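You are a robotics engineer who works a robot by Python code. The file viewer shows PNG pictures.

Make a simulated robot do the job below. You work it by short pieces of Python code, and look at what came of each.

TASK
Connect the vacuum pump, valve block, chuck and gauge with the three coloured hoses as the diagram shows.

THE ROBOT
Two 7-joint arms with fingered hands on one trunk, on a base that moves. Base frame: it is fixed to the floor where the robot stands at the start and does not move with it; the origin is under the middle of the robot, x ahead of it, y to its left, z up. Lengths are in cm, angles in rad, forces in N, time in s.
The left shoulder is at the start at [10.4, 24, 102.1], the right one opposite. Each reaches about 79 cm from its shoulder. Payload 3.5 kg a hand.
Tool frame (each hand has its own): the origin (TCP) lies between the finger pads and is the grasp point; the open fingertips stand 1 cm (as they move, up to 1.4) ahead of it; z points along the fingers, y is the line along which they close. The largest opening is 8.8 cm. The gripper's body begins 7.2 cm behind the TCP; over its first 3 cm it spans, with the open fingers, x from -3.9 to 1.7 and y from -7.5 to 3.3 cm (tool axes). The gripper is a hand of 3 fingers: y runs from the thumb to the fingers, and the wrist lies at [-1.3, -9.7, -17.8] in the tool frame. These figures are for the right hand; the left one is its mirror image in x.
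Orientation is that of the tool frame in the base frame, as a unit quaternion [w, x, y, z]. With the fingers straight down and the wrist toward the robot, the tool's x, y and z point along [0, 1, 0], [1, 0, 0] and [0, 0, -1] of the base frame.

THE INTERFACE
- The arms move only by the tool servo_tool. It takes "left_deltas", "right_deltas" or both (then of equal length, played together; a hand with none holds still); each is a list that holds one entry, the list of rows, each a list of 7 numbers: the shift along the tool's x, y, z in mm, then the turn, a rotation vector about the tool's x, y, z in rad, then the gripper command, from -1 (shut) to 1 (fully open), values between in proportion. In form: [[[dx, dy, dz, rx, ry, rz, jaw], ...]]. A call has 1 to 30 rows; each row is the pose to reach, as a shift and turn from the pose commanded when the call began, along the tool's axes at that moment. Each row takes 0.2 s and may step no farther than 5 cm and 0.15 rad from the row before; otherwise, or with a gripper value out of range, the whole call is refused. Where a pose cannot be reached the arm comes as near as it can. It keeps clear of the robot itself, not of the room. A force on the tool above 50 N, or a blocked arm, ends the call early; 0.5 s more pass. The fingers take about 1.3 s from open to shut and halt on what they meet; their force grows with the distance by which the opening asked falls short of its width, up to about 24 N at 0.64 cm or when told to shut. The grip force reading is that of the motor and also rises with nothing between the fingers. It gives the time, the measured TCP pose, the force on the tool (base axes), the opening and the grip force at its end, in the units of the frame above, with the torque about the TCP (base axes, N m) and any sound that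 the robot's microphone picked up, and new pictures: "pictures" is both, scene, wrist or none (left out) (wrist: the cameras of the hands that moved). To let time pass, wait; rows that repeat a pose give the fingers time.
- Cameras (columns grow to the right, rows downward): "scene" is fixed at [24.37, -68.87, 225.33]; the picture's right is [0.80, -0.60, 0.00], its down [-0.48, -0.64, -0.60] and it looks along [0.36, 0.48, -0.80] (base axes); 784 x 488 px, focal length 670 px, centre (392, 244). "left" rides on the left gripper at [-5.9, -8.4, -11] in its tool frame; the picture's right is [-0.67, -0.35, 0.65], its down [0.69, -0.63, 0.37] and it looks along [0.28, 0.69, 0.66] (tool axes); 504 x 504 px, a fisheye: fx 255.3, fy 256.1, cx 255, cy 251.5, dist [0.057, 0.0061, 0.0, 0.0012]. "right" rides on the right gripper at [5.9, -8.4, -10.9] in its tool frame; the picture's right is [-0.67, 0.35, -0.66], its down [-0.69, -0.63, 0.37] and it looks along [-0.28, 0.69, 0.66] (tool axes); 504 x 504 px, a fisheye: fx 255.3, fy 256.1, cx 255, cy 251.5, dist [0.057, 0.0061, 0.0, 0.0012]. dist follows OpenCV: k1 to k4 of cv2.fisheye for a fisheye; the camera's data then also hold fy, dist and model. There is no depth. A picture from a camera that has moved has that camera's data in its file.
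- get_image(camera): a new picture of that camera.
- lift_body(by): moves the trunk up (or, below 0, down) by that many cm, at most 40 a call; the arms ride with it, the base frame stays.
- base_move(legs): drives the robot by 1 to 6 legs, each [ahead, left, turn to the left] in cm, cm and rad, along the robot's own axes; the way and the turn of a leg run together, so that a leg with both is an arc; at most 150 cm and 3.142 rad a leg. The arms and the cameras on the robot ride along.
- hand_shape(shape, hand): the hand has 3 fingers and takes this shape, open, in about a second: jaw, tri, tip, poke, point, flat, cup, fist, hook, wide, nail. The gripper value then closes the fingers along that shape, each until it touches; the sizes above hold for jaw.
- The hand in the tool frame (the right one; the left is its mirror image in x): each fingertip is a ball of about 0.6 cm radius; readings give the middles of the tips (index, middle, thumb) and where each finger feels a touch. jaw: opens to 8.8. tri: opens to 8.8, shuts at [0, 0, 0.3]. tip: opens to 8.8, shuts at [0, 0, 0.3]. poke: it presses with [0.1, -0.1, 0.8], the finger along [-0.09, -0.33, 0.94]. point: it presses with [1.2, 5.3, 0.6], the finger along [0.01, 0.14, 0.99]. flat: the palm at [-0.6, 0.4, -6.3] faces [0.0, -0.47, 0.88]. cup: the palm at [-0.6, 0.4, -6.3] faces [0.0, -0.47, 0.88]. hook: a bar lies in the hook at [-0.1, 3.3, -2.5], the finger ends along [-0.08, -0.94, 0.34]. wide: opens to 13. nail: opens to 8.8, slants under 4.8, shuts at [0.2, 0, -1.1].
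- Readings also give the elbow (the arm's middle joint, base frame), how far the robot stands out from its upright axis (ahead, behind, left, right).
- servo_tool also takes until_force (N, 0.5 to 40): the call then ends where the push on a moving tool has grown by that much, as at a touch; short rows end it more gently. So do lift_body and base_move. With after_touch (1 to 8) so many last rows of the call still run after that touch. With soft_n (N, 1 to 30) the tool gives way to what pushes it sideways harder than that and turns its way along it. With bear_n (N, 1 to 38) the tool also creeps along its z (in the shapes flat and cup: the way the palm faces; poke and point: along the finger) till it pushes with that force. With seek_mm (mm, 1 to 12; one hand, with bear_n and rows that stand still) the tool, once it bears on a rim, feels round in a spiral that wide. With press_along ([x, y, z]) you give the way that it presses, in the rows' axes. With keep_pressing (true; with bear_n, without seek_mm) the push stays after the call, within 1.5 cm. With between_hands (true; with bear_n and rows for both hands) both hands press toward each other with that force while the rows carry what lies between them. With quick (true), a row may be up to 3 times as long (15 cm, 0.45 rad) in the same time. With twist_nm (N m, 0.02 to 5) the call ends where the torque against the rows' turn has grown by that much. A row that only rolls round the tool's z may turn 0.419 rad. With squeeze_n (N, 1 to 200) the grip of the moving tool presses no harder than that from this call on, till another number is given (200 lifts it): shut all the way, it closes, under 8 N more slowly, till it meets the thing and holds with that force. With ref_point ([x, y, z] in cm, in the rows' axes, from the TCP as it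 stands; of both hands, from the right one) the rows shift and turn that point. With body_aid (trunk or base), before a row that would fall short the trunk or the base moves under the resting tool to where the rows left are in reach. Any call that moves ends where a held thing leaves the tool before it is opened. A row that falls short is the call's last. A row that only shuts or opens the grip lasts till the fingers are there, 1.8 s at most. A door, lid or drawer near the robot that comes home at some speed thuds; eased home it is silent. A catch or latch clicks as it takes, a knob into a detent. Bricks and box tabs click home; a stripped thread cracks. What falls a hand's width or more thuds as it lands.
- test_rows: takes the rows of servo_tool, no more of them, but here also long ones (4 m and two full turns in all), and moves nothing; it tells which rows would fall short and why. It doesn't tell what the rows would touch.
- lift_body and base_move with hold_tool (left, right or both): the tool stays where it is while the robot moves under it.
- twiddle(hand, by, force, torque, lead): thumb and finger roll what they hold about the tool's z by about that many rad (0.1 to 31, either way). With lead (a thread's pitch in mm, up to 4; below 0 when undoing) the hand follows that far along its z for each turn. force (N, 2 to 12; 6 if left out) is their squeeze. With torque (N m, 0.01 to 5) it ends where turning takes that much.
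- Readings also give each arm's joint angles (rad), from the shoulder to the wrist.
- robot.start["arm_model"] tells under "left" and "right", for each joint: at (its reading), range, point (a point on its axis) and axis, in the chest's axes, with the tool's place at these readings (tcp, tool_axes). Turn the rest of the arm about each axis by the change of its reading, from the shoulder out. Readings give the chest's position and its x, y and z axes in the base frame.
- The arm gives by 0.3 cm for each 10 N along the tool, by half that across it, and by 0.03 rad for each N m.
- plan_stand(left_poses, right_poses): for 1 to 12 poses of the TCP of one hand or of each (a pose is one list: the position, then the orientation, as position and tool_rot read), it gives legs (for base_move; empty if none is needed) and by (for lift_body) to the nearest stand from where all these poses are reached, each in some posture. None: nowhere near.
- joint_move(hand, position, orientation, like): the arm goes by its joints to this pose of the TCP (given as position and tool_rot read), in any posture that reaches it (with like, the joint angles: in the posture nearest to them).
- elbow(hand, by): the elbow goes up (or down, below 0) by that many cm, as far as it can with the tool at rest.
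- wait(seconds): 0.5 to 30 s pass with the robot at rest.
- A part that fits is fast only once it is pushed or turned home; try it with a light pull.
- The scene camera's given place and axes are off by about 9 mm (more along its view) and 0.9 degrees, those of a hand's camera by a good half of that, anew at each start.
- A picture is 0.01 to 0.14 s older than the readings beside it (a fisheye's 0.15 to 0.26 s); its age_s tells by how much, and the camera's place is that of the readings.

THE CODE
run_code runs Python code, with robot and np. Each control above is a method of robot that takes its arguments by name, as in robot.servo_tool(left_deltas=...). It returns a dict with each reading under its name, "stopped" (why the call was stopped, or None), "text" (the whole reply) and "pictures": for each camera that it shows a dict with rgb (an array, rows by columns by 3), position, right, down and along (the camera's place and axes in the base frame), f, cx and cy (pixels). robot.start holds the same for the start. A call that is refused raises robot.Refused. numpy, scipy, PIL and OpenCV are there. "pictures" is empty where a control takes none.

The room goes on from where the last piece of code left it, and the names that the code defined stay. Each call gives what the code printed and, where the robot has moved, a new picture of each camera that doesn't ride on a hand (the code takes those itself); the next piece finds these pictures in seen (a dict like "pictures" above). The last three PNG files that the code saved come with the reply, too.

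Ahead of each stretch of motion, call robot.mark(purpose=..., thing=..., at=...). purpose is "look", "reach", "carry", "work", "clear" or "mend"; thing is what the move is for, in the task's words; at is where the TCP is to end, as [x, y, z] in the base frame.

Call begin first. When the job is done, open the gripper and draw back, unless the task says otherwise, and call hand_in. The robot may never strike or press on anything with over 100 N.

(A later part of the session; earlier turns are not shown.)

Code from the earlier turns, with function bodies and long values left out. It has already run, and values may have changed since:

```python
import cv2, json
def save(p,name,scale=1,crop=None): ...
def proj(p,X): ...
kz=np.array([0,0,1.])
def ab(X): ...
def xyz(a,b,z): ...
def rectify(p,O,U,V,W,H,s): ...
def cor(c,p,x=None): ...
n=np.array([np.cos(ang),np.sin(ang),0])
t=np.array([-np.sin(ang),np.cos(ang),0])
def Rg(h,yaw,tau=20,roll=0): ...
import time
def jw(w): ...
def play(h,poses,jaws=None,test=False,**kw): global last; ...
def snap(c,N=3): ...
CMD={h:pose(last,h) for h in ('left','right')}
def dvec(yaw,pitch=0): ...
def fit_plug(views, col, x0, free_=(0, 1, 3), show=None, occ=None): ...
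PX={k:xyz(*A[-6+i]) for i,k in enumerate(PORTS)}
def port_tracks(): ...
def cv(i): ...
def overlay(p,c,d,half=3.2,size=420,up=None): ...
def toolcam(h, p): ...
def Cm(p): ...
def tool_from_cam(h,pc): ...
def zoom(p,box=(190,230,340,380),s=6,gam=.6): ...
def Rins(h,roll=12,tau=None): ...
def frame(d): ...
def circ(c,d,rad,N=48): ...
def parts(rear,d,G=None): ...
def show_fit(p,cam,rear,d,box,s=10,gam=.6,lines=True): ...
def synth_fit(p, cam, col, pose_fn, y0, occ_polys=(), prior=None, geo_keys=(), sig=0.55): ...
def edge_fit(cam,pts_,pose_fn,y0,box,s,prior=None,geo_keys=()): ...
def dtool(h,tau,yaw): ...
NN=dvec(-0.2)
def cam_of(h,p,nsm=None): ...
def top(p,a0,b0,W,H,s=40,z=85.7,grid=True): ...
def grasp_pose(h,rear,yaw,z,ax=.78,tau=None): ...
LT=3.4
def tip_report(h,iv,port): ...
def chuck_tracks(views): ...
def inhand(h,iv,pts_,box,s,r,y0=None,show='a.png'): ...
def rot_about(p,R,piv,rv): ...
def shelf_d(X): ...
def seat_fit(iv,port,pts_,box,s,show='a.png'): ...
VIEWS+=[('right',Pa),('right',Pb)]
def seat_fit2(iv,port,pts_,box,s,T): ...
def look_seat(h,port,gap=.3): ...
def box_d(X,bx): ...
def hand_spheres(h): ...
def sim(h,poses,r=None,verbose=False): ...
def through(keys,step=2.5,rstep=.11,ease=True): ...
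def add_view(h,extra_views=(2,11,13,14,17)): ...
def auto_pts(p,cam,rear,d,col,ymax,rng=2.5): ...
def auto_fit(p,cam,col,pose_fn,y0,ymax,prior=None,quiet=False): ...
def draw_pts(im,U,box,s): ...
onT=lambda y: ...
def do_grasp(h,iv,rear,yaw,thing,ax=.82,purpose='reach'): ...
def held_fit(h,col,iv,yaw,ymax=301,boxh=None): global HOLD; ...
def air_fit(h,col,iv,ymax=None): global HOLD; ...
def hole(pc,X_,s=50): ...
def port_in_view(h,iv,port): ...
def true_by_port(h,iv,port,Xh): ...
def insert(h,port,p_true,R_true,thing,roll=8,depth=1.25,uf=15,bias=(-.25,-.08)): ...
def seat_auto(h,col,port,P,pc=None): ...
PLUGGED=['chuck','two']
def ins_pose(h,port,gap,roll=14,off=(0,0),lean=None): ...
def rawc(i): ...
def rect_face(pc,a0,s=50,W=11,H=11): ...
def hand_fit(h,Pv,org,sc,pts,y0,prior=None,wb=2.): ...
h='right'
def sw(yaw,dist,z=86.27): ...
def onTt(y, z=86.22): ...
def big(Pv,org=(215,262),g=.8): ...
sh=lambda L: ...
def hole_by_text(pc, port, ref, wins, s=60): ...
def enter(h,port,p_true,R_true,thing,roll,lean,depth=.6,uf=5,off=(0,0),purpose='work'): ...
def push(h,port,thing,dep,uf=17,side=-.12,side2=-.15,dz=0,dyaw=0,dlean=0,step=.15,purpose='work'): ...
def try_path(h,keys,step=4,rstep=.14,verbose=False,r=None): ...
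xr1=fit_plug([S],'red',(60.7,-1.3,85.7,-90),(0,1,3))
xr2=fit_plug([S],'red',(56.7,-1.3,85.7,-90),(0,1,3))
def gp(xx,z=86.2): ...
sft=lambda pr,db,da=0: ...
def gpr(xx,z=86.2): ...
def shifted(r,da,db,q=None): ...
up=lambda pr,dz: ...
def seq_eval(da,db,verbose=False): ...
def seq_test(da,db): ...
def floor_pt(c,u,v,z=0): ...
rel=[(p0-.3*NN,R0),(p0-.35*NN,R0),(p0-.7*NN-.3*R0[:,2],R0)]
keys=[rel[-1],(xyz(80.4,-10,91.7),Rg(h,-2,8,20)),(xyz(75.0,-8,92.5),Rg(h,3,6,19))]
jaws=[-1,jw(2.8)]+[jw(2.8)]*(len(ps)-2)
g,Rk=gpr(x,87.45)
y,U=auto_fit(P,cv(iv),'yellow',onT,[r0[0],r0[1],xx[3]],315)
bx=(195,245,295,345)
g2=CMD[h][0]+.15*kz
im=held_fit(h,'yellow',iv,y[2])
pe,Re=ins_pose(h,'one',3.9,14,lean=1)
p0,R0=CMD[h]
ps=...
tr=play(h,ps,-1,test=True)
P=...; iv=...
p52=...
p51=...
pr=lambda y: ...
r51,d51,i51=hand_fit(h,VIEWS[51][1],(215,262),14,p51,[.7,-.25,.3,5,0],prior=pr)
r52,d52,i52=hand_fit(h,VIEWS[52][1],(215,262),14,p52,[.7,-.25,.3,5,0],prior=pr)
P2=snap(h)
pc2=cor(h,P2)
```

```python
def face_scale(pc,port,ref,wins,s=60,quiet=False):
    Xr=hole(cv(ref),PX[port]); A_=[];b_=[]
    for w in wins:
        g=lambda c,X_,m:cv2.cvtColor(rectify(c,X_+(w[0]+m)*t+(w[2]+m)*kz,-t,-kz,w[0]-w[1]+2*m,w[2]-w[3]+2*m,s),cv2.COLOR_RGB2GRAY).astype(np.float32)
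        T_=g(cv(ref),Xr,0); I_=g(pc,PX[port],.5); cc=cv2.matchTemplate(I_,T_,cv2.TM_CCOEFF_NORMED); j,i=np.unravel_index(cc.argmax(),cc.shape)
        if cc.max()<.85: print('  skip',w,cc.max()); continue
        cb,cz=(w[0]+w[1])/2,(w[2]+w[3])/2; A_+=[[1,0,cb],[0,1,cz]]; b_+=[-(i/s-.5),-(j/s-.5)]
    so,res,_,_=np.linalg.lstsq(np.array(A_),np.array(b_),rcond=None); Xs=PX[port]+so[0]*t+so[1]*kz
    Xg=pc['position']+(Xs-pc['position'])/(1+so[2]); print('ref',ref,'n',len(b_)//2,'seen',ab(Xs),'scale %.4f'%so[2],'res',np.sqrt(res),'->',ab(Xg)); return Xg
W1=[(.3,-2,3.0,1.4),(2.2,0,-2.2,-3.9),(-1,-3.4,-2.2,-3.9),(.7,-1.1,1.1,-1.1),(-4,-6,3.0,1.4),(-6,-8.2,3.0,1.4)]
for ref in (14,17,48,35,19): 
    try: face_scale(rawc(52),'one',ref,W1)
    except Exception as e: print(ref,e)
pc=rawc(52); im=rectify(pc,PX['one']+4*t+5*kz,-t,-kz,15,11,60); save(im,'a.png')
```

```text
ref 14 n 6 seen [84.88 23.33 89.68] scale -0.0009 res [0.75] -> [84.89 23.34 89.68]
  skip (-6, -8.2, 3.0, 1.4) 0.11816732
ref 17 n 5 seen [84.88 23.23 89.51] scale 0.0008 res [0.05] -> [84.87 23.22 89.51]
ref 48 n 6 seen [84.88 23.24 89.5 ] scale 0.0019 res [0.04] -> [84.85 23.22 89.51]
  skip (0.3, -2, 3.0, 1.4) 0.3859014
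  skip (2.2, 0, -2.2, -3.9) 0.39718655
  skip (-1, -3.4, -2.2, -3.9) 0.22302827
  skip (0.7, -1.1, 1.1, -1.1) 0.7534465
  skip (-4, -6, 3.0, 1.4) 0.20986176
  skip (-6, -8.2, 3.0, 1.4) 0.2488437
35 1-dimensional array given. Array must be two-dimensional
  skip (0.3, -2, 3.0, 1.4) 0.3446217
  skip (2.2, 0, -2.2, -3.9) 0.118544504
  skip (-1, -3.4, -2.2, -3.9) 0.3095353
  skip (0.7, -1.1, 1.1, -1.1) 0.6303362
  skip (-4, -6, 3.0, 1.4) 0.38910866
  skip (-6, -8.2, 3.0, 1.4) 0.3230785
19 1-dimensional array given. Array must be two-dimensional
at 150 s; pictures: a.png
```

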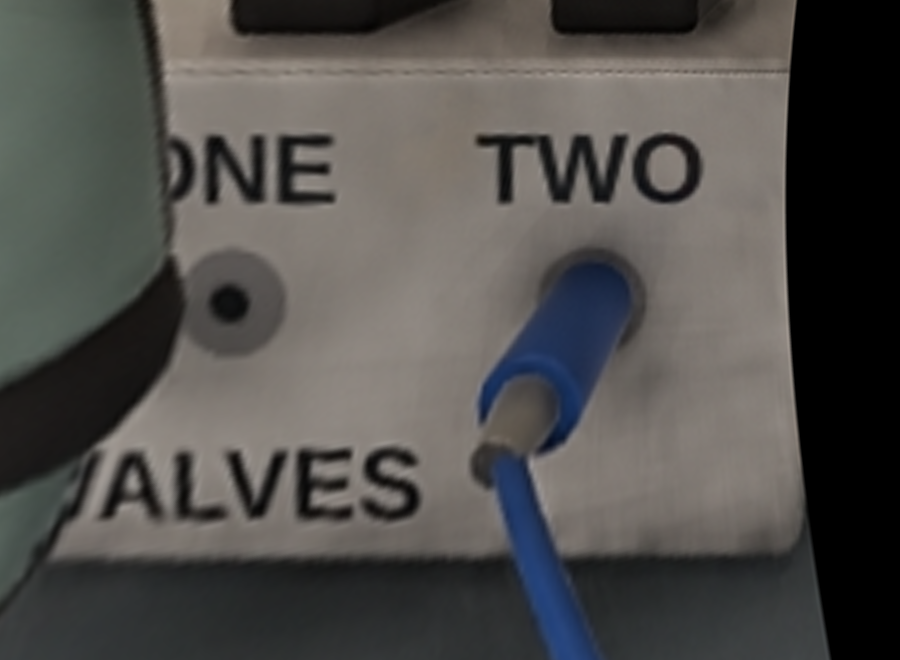

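```python
HOLD=dict(rear=np.array([.66,-.25,.31]),d=dtool(h,7.3,-.3)); print(HOLD['rear']+LT*HOLD['d'])
pt,Rt=tool_from_cam(h,rawc(52)); Xg=xyz(84.86,23.225,89.51)
p_true=pt-(Xg-PX['one'])
r=enter(h,'one',p_true,Rt,'yellow hose',14,1,depth=.72,uf=6,off=(-.06,0))
iv,P=add_view(h); save(np.hstack([big(VIEWS[52][1]),big(P)]),'a.png')
```

```text
[-2.71 -0.27  0.74]
sim: rows 14 shelf 4.1 box (np.float64(0.52), 'valves', 9, 12) other arm 56.7 ik 0.00 elbow zmin 98 jmargin 0.39 end E [54.  2. 99.] W [ 82.   9. 105.] q [ 1.25  0.96 -0.58  1.21  2.46 -1.62 -0.75]
right t 153.6 stopped stopped in row 14 (right hand): the force on the tool changed by as much as was asked; the commanded pose now lies on the row's line, as far along as the tool got | tcp [82.48 23.35 89.96] F [-4.32  0.88  0.  ] T [-0.02  0.03 -0.03] open 0.73 grip 13.9 | q [ 1.23  0.97 -0.57  1.23  2.45 -1.61 -0.74] E [54.  2. 99.] chest z 105.55
    right_touch: [[0.29, 0.48, 0.34], [-1.0, 0.43, 0.31], [0.01, -0.92, 0.26]]
    right joints allow a turn about the tool's z of: [2.793, -0.873]
    stopped in row 14 (right hand): the force on the tool changed by as much as was asked; the commanded pose now lies on the row's line, as far along as the tool got
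    tips [[0.44, 0.81, 0.38], [-1.03, 0.74, 0.28], [0.03, -1.31, 0.21]]
nominal tip - port [0.39 0.12 0.01] mean F [0. 0. 0.]
view 53 tracks 4 true tcp [82.51 23.3  89.9 ] true-cmd [ 0.03 -0.05 -0.06] rot [ 0.01 -0.12  0.09]
at 154 s; pictures: scene, a.png
```

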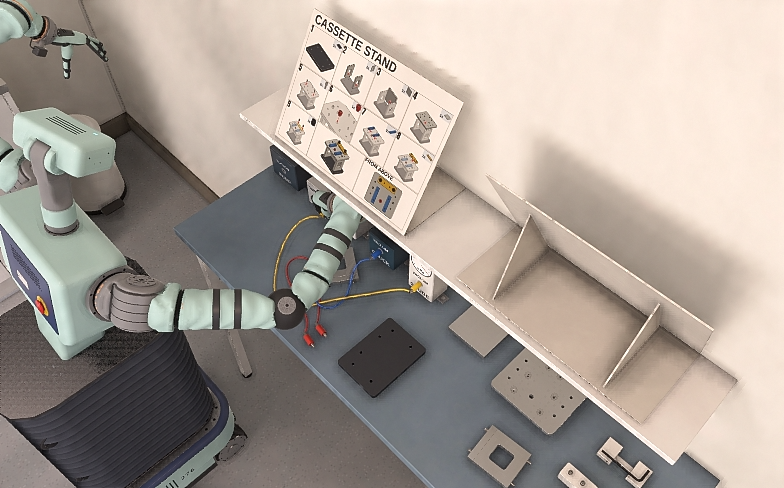

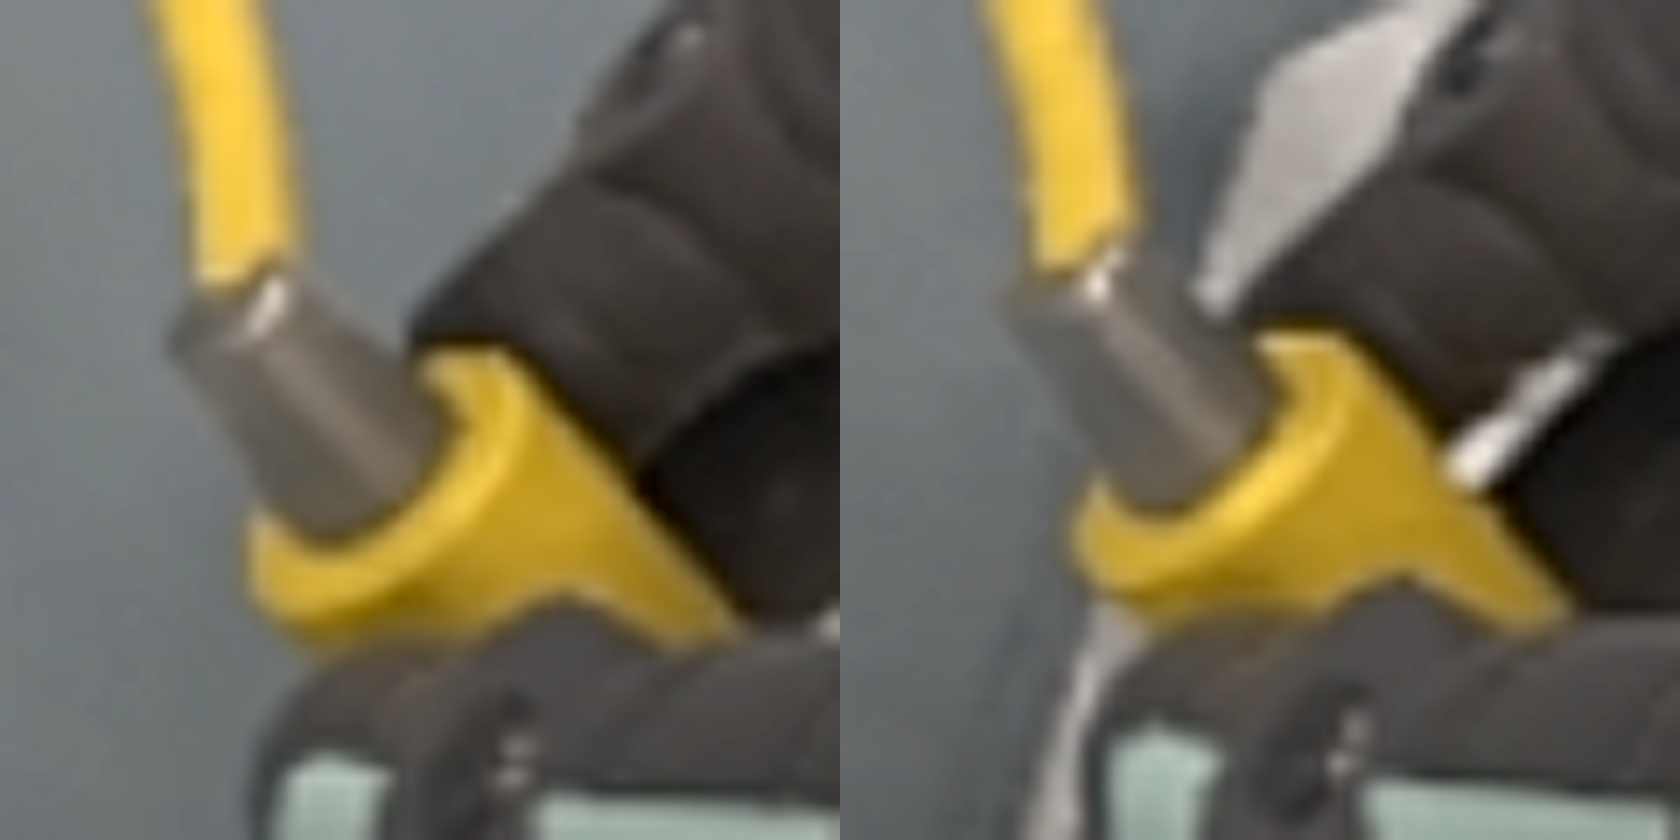

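```python
r=push(h,'one','yellow hose',1.25,side=.0,side2=-.12,dz=0,dyaw=0,dlean=2)
P=snap(h); save(np.hstack([big(VIEWS[53][1],(210,255)),big(P,(210,255))]),'a.png')
```

```text
sim: rows 11 shelf 4.1 box (np.float64(-0.38), 'valves', 9, 8) other arm 57.7 ik 0.00 elbow zmin 99 jmargin 0.41 end E [55.  3. 99.] W [ 82.   9. 105.] q [ 1.25  0.95 -0.56  1.18  2.43 -1.61 -0.79]
right t 156.0 stopped None | tcp [83.25 23.16 89.96] F [-16.19  -0.36  -1.1 ] T [-0.    0.06  0.  ] open 0.74 grip 13.6 | q [ 1.25  0.95 -0.56  1.18  2.44 -1.62 -0.79] E [54.  3. 99.] chest z 105.65
    right_touch: [[0.34, 0.5, 0.31], [-0.93, 0.39, 0.26], [0.13, -0.91, 0.32]]
    right joints allow a turn about the tool's z of: [2.793, -1.222]
    heard: snap
    tips [[0.44, 0.81, 0.38], [-0.97, 0.78, 0.38], [0.05, -1.29, 0.24]]
mean F [-16.14  -0.15   0.01]
at 156 s; pictures: scene, a.png
```

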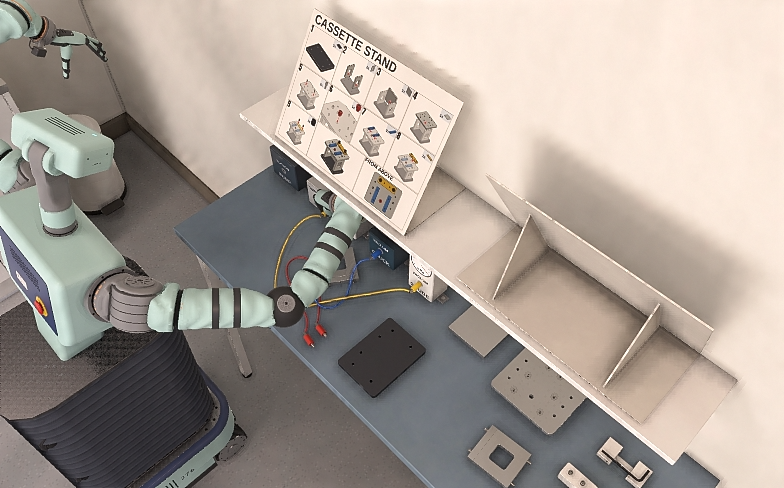

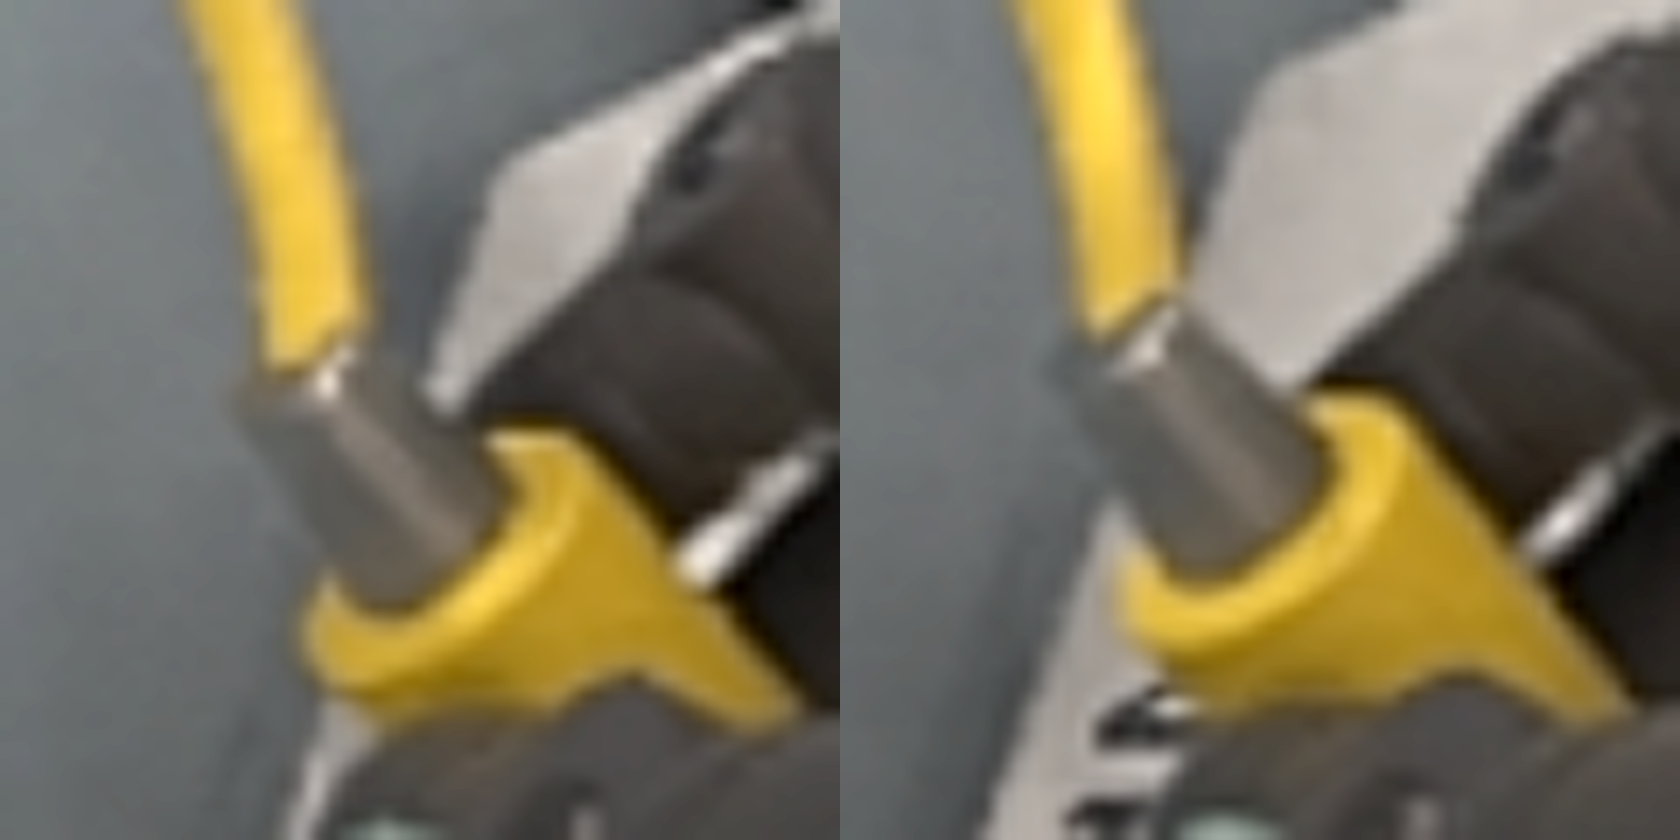

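```python
PLUGGED.append('one')
S=cor('scene',seen['scene'])
xr1=fit_plug([S],'red',xr1[:4],(0,1,3)); xr2=fit_plug([S],'red',xr2[:4],(0,1,3),show='b.png'); print(xr1,xr2)
for i in (44,45,42):
    c_=cv(i); print(i,proj(c_,xyz(*xr1[:3])),proj(c_,xyz(*xr2[:3])))
xa=fit_plug([S,cv(42),cv(47)],'red',xr2[:4],(0,1,3),show='c.png'); xb=fit_plug([S,cv(42),cv(47)],'red',xr1[:4],(0,1,3)); print(xa,xb)
save(top(S,92,50,70,45,14),'a.png')
g,Rk=gpr(xa,87.45)
p0,R0=CMD[h]
rel=[(p0-.35*NN,R0),(p0-.65*NN,R0),(p0-.7*NN,R0),(p0-1.1*NN-.4*R0[:,2],R0)]
keys=[rel[-1],(xyz(80.3,23.0,91.8),Rg(h,-3,8,16)),(xyz(74,18.5,92.8),Rg(h,-22,6,12)),(xyz(64,6,92.5),Rg(h,-70,5,3)),(g+1.5*kz+.5*n+.5*t,Rg(h,xa[3]+3,5,0)),(g,Rk)]
ps=rel+through(keys,step=2.6,rstep=.125); jaws=[-1,-1]+[jw(2.7)]*(len(ps)-2)
sim(h,ps); play(h,ps,jaws,test=True)
```

```text
[ 60.54  -0.8   85.7  -97.55   0.     0.7    2.6 ] [  56.8    -0.85   85.7  -100.31    0.      0.7     2.6 ]
44 [12.32 49.43] [-43.64  25.14]
45 [38.34 48.66] [-15.54  21.37]
42 [123.8   43.79] [95.18 14.19]
code25:29: RuntimeWarning: divide by zero encountered in divide
  fg=np.percentile(cm[s<0],60); bg=np.median(cm[s>1.2]); data.append((p,G,np.clip((cm-bg)/(fg-bg),-.2,1.)))
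code25:29: RuntimeWarning: invalid value encountered in divide
  fg=np.percentile(cm[s<0],60); bg=np.median(cm[s>1.2]); data.append((p,G,np.clip((cm-bg)/(fg-bg),-.2,1.)))
Traceback (most recent call last):
  File "code118", line 6, in <module>
    xa=fit_plug([S,cv(42),cv(47)],'red',xr2[:4],(0,1,3),show='c.png'); xb=fit_plug([S,cv(42),cv(47)],'red',xr1[:4],(0,1,3)); print(xa,xb)
  File "code25", line 33, in fit_plug
    s=least_squares(f,x0[free_],x_scale=np.array([1,1,1,30,30,1,1])[free_],diff_step=None,loss='soft_l1',f_scale=.3); x0[free_]=s.x
ValueError: Residuals are not finite in the initial point.
at 156 s; pictures: b.png
```

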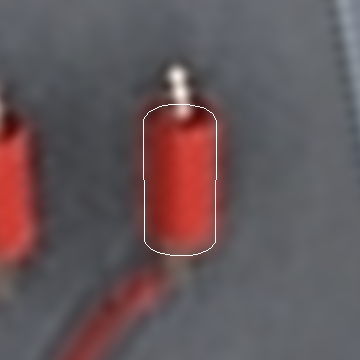

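```python
xa=fit_plug([S,cv(42),cv(41)],'red',xr2[:4],(0,1,3),show='c.png'); xb=fit_plug([S,cv(42),cv(41)],'red',xr1[:4],(0,1,3)); print(xa,xb)
save(top(S,92,50,70,45,14),'a.png')
g,Rk=gpr(xa,87.45)
p0,R0=CMD[h]
rel=[(p0-.35*NN,R0),(p0-.65*NN,R0),(p0-.7*NN,R0),(p0-1.1*NN-.4*R0[:,2],R0)]
keys=[rel[-1],(xyz(80.3,23.0,91.8),Rg(h,-3,8,16)),(xyz(74,18.5,92.8),Rg(h,-22,6,12)),(xyz(64,6,92.5),Rg(h,-70,5,3)),(g+1.5*kz+.5*n+.5*t,Rg(h,xa[3]+3,5,0)),(g,Rk)]
ps=rel+through(keys,step=2.6,rstep=.125); jaws=[-1,-1]+[jw(2.7)]*(len(ps)-2)
sim(h,ps); tr=play(h,ps,jaws,test=True)
```

```text
[ 56.5   -0.81  85.7  -98.9    0.     0.7    2.6 ] [ 60.33  -0.76  85.7  -95.48   0.     0.7    2.6 ]
sim: rows 21 shelf 1.8 box (np.float64(-0.03), 'valves', 9, 0) other arm 56.3 ik 0.00 elbow zmin 99 jmargin 0.02 end E [ 26.  -3. 124.] W [ 47.   1. 105.] q [ 0.86  2.42 -1.14  2.46  1.07 -0.51  1.36]
21 every row is in reach
right fingertips at the last pose, as now bent (base frame): [[57.0, 7.4, 87.0], [57.0, 6.0, 87.2], [54.9, 7.2, 87.2]]
at 156 s; pictures: scene, c.png, a.png
```

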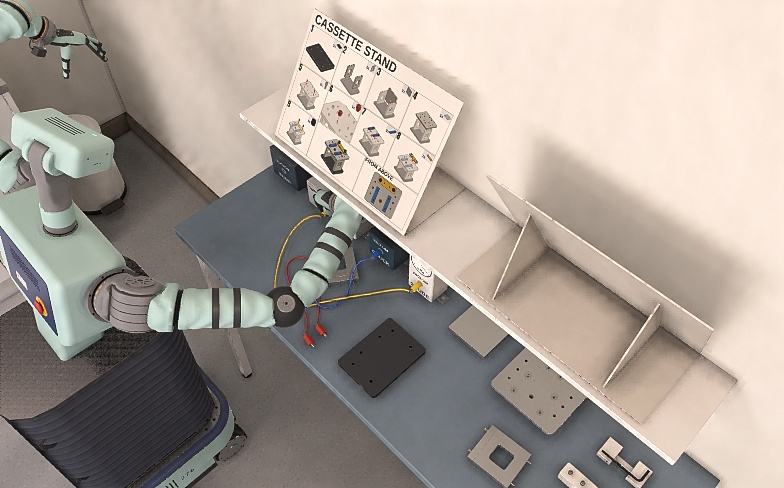

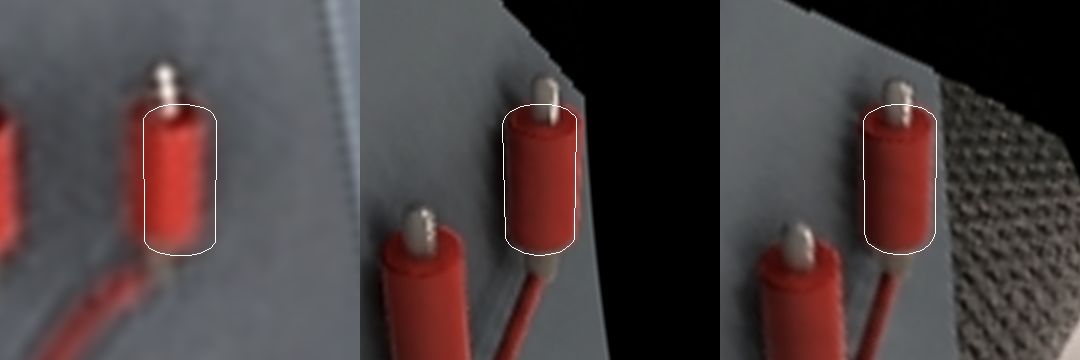

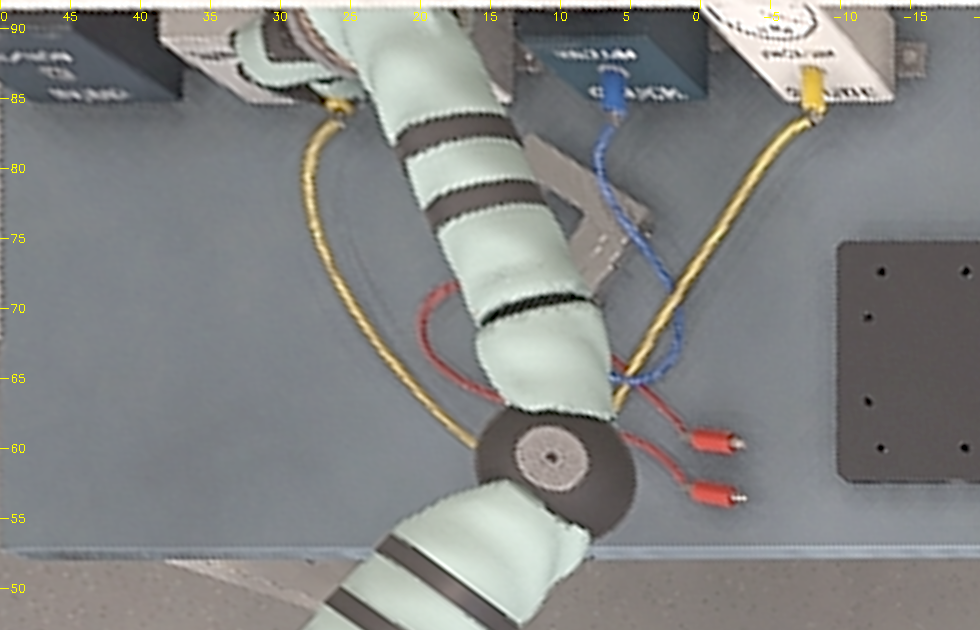

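```python
robot.mark(purpose='clear',thing='yellow hose',at=ps[6][0].round(1).tolist())
r=play(h,ps[:7],jaws[:7]); P1=snap(h)
robot.mark(purpose='reach',thing='red hose',at=g.round(1).tolist())
r=play(h,ps[7:],jaws[7:])
iv,P=add_view(h)
r0=ab(xyz(*xa[:3])-1.3*dvec(xa[3]))
y,U=auto_fit(P,cv(iv),'red',onT,[r0[0],r0[1],xa[3]],315)
rear,d=onT(y); save(draw_pts(show_fit(P,cv(iv),rear,d,bx,8),U,bx,8),'b.png'); save(np.hstack([P1['rgb'],P['rgb']]),'a.png')
```

```text
right t 159.6 stopped None | tcp [76.88 20.9  92.56] F [ 0.3  -0.04  0.  ] T [-0.01 -0.05 -0.05] open 2.68 grip 0.0 | q [ 1.04  1.23 -0.47  1.64  2.36 -1.36 -0.5 ] E [ 48.  -4. 100.] chest z 105.59
    right joints allow a turn about the tool's z of: [2.443, -0.873]
    tips [[0.45, 2.04, 0.29], [-0.94, 1.85, 0.34], [-0.03, -2.01, 0.26]]
right t 162.9 stopped None | tcp [56.65 -0.64 87.63] F [-0.03  0.51 -0.2 ] T [ 0.01 -0.02 -0.01] open 2.68 grip 0.0 | q [ 0.84  2.44 -1.13  2.46  1.05 -0.47  1.37] E [ 25.  -3. 125.] chest z 105.6
    right joints allow a turn about the tool's z of: [0.175, -6.283]
    tips [[0.45, 2.04, 0.29], [-0.94, 1.85, 0.34], [-0.03, -2.01, 0.26]]
view 54 tracks 1 true tcp [56.78 -0.57 87.59] true-cmd [ 0.21 -0.25  0.14] rot [-0.24 -0.11  0.1 ]
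auto n {'sl': 48, 'barb': 13} rms 0.31 y [  57.1     0.11 -101.62]
at 163 s; pictures: scene, b.png, a.png
```

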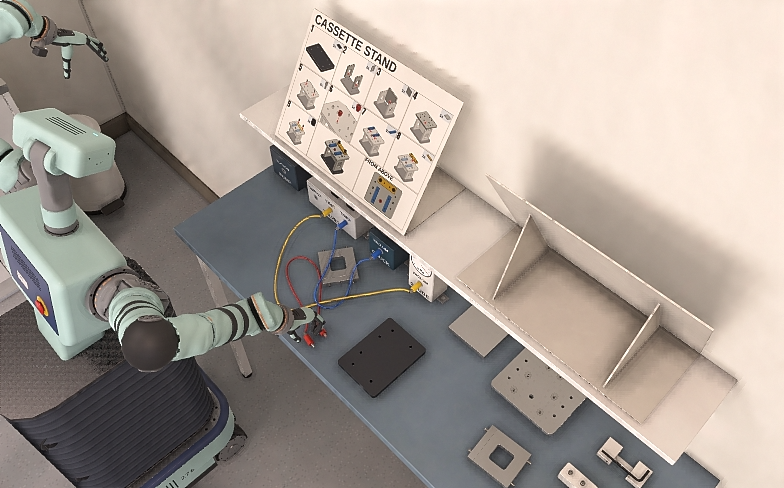

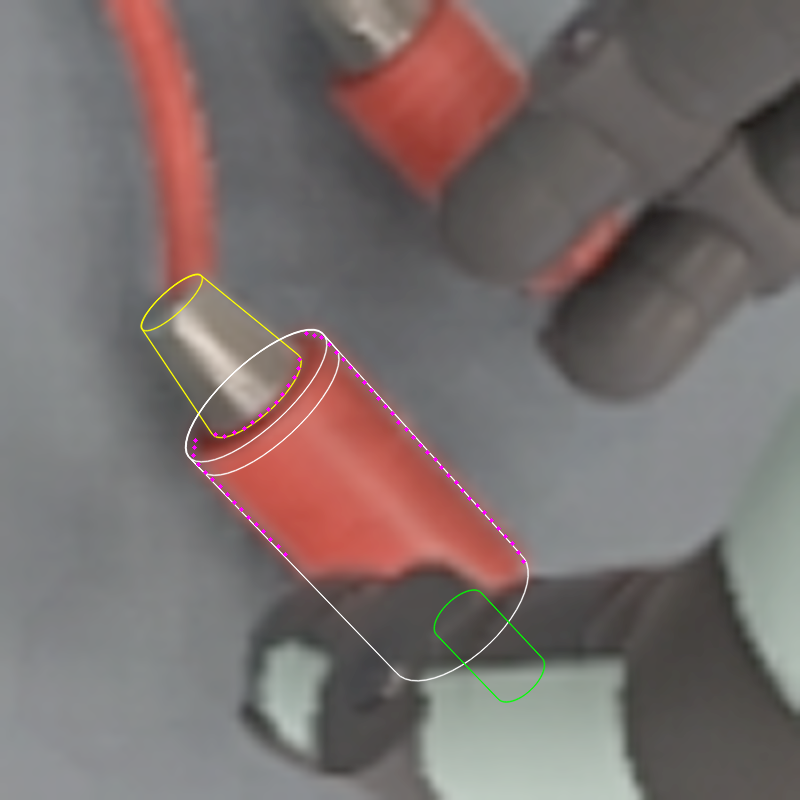

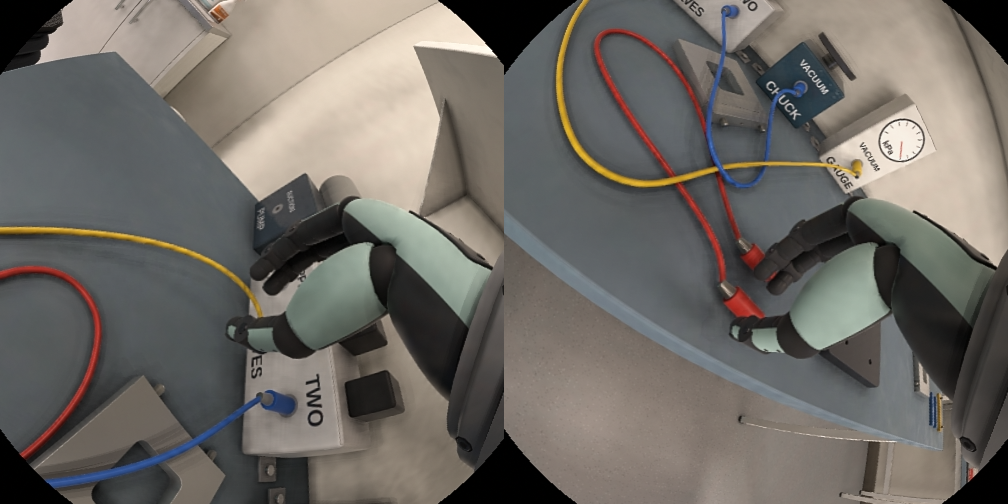

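```python
def do_grasp2(h,iv,rear,yaw,thing,ax=.76,w=2.7,purpose='reach'):
    pt,Rt=tool_from_cam(h,cv(iv)); CMD[h]=(pt,CMD[h][1])
    g,Rk=grasp_pose(h,rear,yaw,86.22,ax=ax); g=g+Rk[:,1]*.03
    robot.mark(purpose=purpose,thing=thing,at=g.round(1).tolist())
    p0=CMD[h][0]; mid=np.array([g[0],g[1],(g[2]+p0[2])/2])
    r=play(h,[(mid,Rk),(g,Rk)],jw(w))
    r=play(h,[(g,Rk)]*6,[jw(w)]*3+[-1]*3,bear_n=3,squeeze_n=14)
    CMD[h]=(g-.17*kz,Rk)
    if r[h+'_grasp_force']<10: r=play(h,[(CMD[h][0]+.13*kz,Rk)]*3,-1,squeeze_n=14)
    return r
r=do_grasp2(h,iv,rear,y[2],'red hose')
iv,P=add_view(h); im=held_fit(h,'red',iv,y[2]); save(im,'b.png'); save(big(P),'a.png')
```

```text
right t 164.4 stopped None | tcp [56.76 -0.52 86.13] F [-1.    0.03  2.5 ] T [-0.02 -0.1  -0.05] open 2.76 grip 0.0 | q [ 0.87  2.37 -1.17  2.46  0.96 -0.57  1.51] E [ 26.  -4. 123.] chest z 105.6
    right_touch: [-, [-0.96, 3.4, 0.03], -]
    right joints allow a turn about the tool's z of: [1.222, -6.283]
    tips [[0.45, 2.04, 0.29], [-0.94, 1.85, 0.34], [-0.03, -2.01, 0.26]]
right t 166.4 stopped None | tcp [56.84 -0.48 86.  ] F [ 1.53 -0.61  2.4 ] T [ 0.   -0.04  0.  ] open 0.59 grip 14.3 | q [ 0.87  2.37 -1.17  2.46  0.96 -0.57  1.51] E [ 26.  -4. 123.] chest z 105.59
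    right_touch: [[0.74, 0.83, 0.7], [-0.82, 0.45, 0.49], [0.01, -0.79, 0.21]]
    right joints allow a turn about the tool's z of: [1.222, -6.283]
    tips [[0.51, 1.06, 0.43], [-0.94, 0.86, 0.37], [0.02, -1.2, 0.42]]
view 55 tracks 0 true tcp [56.93 -0.54 86.15] true-cmd [-0.05  0.1   0.1 ] rot [-0.23 -0.07  0.29]
auto n {'sl': 21, 'barb': 14} rms 0.31 y [  57.06    0.06 -108.68]
in tool rear [0.65 0.01 0.39] d [-0.99 -0.13  0.09] | touch mid y -0.08 yaw -0.24
at 166 s; pictures: scene, b.png, a.png
```

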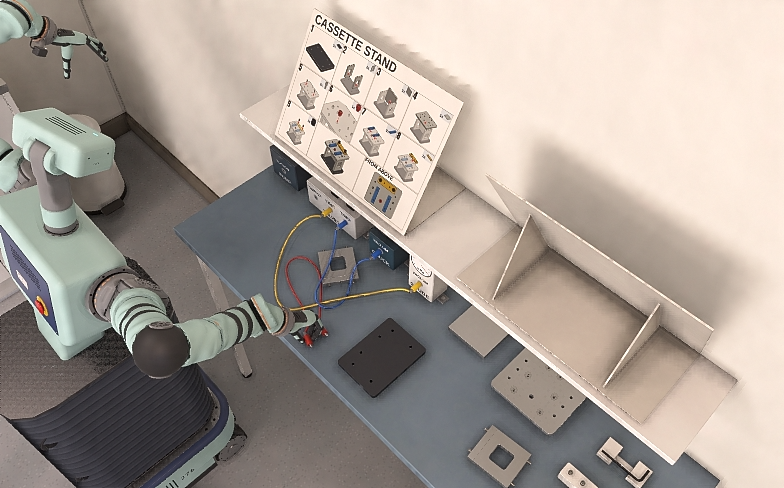

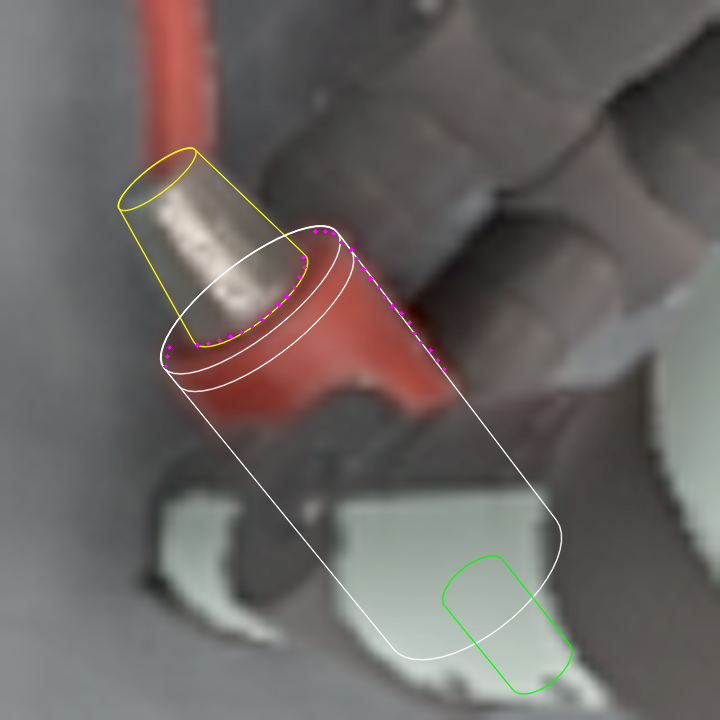

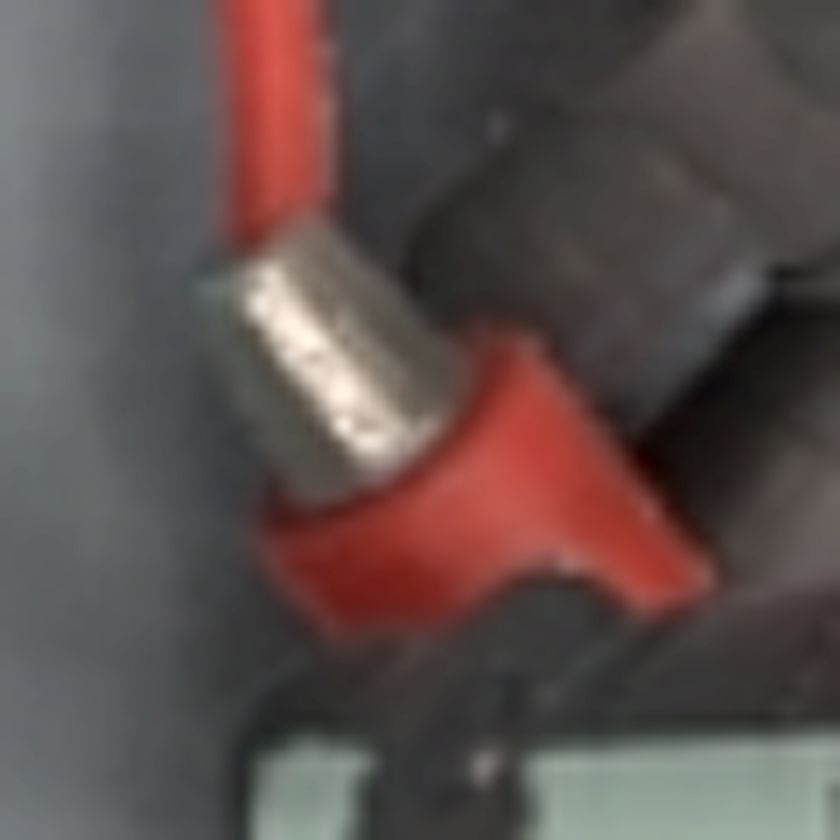

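```python
p0,R0=CMD[h]
robot.mark(purpose='carry',thing='red hose',at=ins_pose(h,'sup',3.9,14)[0].round(1).tolist())
r=play(h,[(p0+.4*kz,R0),(p0+1.1*kz,R0)],-1)
P=snap(h); save(np.hstack([big(VIEWS[55][1]),big(P)]),'a.png')
```

```text
right t 167.2 stopped None | tcp [56.83 -0.51 87.05] F [-0.44  0.46  0.2 ] T [ 0.03 -0.   -0.02] open 0.6 grip 14.1 | q [ 0.85  2.4  -1.13  2.46  1.02 -0.55  1.46] E [ 26.  -3. 124.] chest z 105.59
    right_touch: [[0.52, 0.7, 0.3], [-0.79, 0.55, 0.42], [0.04, -0.75, 0.28]]
    right joints allow a turn about the tool's z of: [1.396, -0.349]
    tips [[0.51, 1.06, 0.43], [-0.78, 0.85, 0.37], [-0.01, -1.06, 0.26]]
at 167 s; pictures: scene, a.png
```

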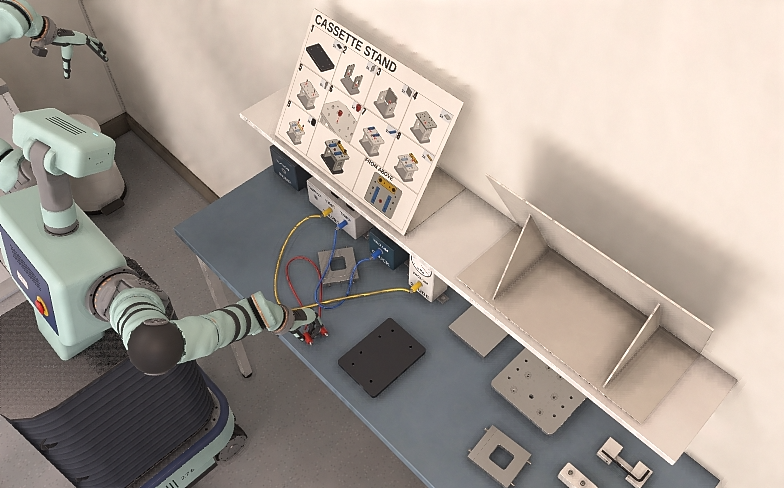

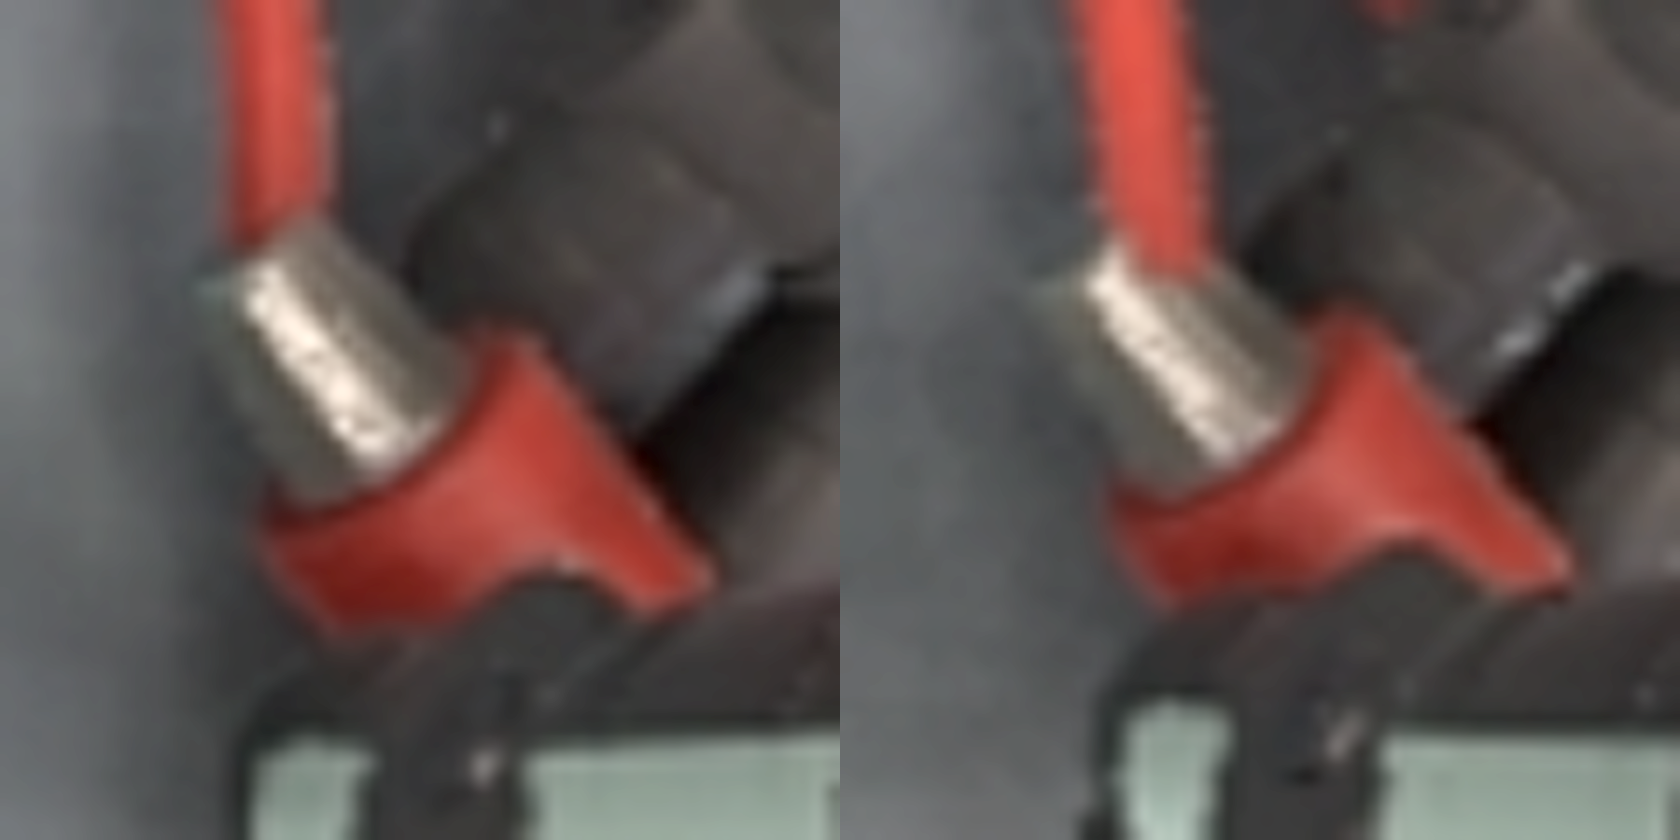

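```python
HOLD=dict(rear=np.array([.68,.08,.36]),d=dtool(h,4.5,-5.5))
pe,Re=ins_pose(h,'sup',3.9,14,lean=1)
p0,R0=CMD[h]
keys=[(p0,R0),(xyz(58,-2,91),Rg(h,-97,5,0)),(xyz(61.5,-2,99),Rg(h,-85,5,0)),(xyz(65,7,103),Rg(h,-65,5,3)),(xyz(68,20,99),Rg(h,-32,5,9)),(xyz(72.5,27.5,92.5),Rg(h,-4,5,14)),(pe,Re)]
ps=through(keys,step=2.6,rstep=.11)
sim(h,ps,verbose=True); tr=play(h,ps,-1,test=True)
```

```text
[57.3 -1.2 88.4] W [ 48.   1. 106.] E [ 26.  -2. 125.] [ 0.8   2.45 -1.07  2.42  1.14 -0.47  1.32] clr 22.9 (np.float64(24.07), 'chuck', 7, 0)
[57.9 -2.  90.6] W [ 48.  -0. 108.] E [ 26.  -1. 126.] [ 0.75  2.51 -1.01  2.36  1.42 -0.36  0.99] clr 21.4 (np.float64(23.46), 'chuck', 7, 1)
[58.7 -2.  93. ] W [ 49.  -1. 111.] E [ 24.  -1. 125.] [ 0.87  2.51 -1.02  2.32  1.76 -0.45  0.65] clr 19.8 (np.float64(22.69), 'gauge', 7, 2)
[59.6 -2.  95.3] W [ 50.  -2. 113.] E [ 24.  -2. 124.] [ 0.98  2.48 -1.01  2.26  1.97 -0.57  0.47] clr 18.2 (np.float64(21.75), 'gauge', 7, 3)
[60.7 -2.  97.5] W [ 51.  -2. 115.] E [ 23.  -3. 123.] [ 1.05  2.45 -0.98  2.2   2.12 -0.69  0.35] clr 16.7 (np.float64(20.7), 'gauge', 7, 4)
[61.9 -1.8 99.5] W [ 52.  -3. 117.] E [ 24.  -4. 122.] [ 1.11  2.4  -0.96  2.12  2.25 -0.8   0.23] clr 15.2 (np.float64(19.7), 'gauge', 7, 5)
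[ 62.9  -0.2 101. ] W [ 53.  -2. 119.] E [ 25.  -4. 122.] [ 1.15  2.36 -0.91  2.1   2.31 -0.86  0.18] clr 14.2 (np.float64(19.45), 'gauge', 7, 6)
[ 63.6   2.  102. ] W [ 54.  -1. 119.] E [ 25.  -5. 121.] [ 1.16  2.32 -0.85  2.1   2.33 -0.91  0.18] clr 13.5 (np.float64(19.8), 'gauge', 7, 7)
[ 64.2   4.3 102.6] W [ 54.   1. 120.] E [ 26.  -5. 121.] [ 1.16  2.28 -0.79  2.11  2.33 -0.94  0.2 ] clr 12.8 (np.float64(19.58), 'disc', 8, 8)
[ 64.9   6.7 103. ] W [ 55.   3. 120.] E [ 28.  -6. 120.] [ 1.16  2.22 -0.74  2.12  2.33 -0.96  0.21] clr 12.1 (np.float64(19.16), 'disc', 8, 9)
[ 65.5   9.  102.9] W [ 56.   4. 120.] E [ 29.  -7. 119.] [ 1.18  2.15 -0.71  2.13  2.33 -0.97  0.17] clr 11.3 (np.float64(18.66), 'disc', 8, 10)
[ 66.   11.4 102.4] W [ 57.   5. 119.] E [ 31.  -7. 118.] [ 1.19  2.08 -0.7   2.14  2.33 -0.97  0.13] clr 10.6 (np.float64(18.36), 'disc', 9, 11)
[ 66.5  13.7 101.7] W [ 58.   6. 118.] E [ 33.  -8. 117.] [ 1.19  2.01 -0.69  2.15  2.32 -0.97  0.09] clr 9.8 (np.float64(18.07), 'valves', 9, 12)
[ 66.9  16.  100.8] W [ 59.   7. 117.] E [ 35.  -8. 115.] [ 1.2   1.93 -0.69  2.15  2.3  -0.97  0.05] clr 9.0 (np.float64(17.33), 'valves', 9, 13)
[67.4 18.2 99.8] W [ 60.   9. 116.] E [ 37.  -8. 114.] [ 1.2   1.84 -0.69  2.14  2.29 -0.97 -0.01] clr 8.2 (np.float64(16.52), 'valves', 9, 14)
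[68.1 20.3 98.9] W [ 61.  10. 115.] E [ 39.  -8. 112.] [ 1.2   1.74 -0.69  2.12  2.28 -0.99 -0.08] clr 7.4 (np.float64(15.62), 'valves', 9, 15)
[68.8 22.2 97.7] W [ 63.  11. 113.] E [ 41.  -8. 110.] [ 1.2   1.64 -0.7   2.08  2.3  -1.01 -0.16] clr 6.5 (np.float64(14.64), 'valves', 9, 16)
[69.6 24.  96.2] W [ 65.  12. 112.] E [ 44.  -7. 108.] [ 1.2   1.54 -0.71  2.03  2.31 -1.04 -0.25] clr 4.9 (np.float64(13.58), 'valves', 9, 17)
[70.6 25.6 94.7] W [ 67.  13. 110.] E [ 46.  -6. 106.] [ 1.2   1.43 -0.73  1.96  2.34 -1.09 -0.36] clr 3.6 (np.float64(12.5), 'valves', 9, 18)
[71.7 27.  93.2] W [ 70.  14. 108.] E [ 48.  -5. 104.] [ 1.2   1.33 -0.73  1.87  2.39 -1.15 -0.47] clr 2.8 (np.float64(11.42), 'valves', 9, 19)
[73.3 27.9 92. ] W [ 72.  14. 107.] E [ 50.  -3. 102.] [ 1.21  1.23 -0.75  1.75  2.43 -1.24 -0.57] clr 2.6 (np.float64(9.96), 'valves', 8, 20)
[75.4 28.6 90.9] W [ 75.  15. 106.] E [ 52.  -1. 101.] [ 1.25  1.14 -0.77  1.62  2.46 -1.32 -0.65] clr 3.1 (np.float64(7.93), 'valves', 8, 21)
[77.3 28.9 90.2] W [ 78.  15. 105.] E [ 53.   0. 101.] [ 1.28  1.07 -0.78  1.5   2.49 -1.39 -0.71] clr 3.8 (np.float64(5.88), 'knobs', 3, 22)
[78.2 28.9 89.9] W [ 79.  15. 105.] E [ 54.   1. 101.] [ 1.3   1.03 -0.79  1.44  2.51 -1.43 -0.75] clr 4.1 (np.float64(4.78), 'knobs', 3, 23)
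sim: rows 24 shelf 2.6 box (np.float64(4.78), 'knobs', 3, 23) other arm 49.7 ik 0.00 elbow zmin 101 jmargin 0.05 end E [ 54.   1. 101.] W [ 79.  15. 105.] q [ 1.3   1.03 -0.79  1.44  2.51 -1.43 -0.75]
24 every row is in reach
right fingertips at the last pose, as now bent (base frame): [[72.8, 40.1, 89.7], [74.1, 40.3, 89.8], [73.7, 38.2, 89.3]]
at 167 s; pictures: scene
```

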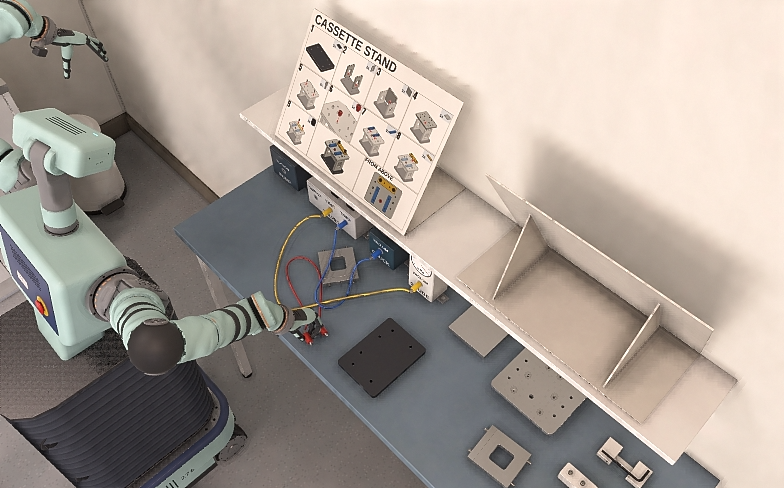

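```python
r=play(h,ps[:13],-1); rest=ps[13:]
P=snap(h); save(P['rgb'],'a.png'); S=cor('scene',snap('scene')); save(top(S,92,50,70,45,14),'b.png')
```

```text
right t 170.2 stopped None | tcp [ 66.26  13.85 101.55] F [0.07 0.5  0.4 ] T [-0.01 -0.02 -0.01] open 0.6 grip 14.0 | q [ 1.15  2.03 -0.66  2.16  2.32 -0.93  0.07] E [ 32.  -7. 118.] chest z 105.58
    right_touch: [[0.53, 0.69, 0.26], [-0.86, 0.63, 0.4], [0.03, -0.68, 0.29]]
    right joints allow a turn about the tool's z of: [1.571, -0.873]
    tips [[0.31, 0.95, 0.48], [-0.86, 0.96, 0.29], [-0.01, -1.06, 0.26]]
at 170 s; pictures: scene, a.png, b.png
```

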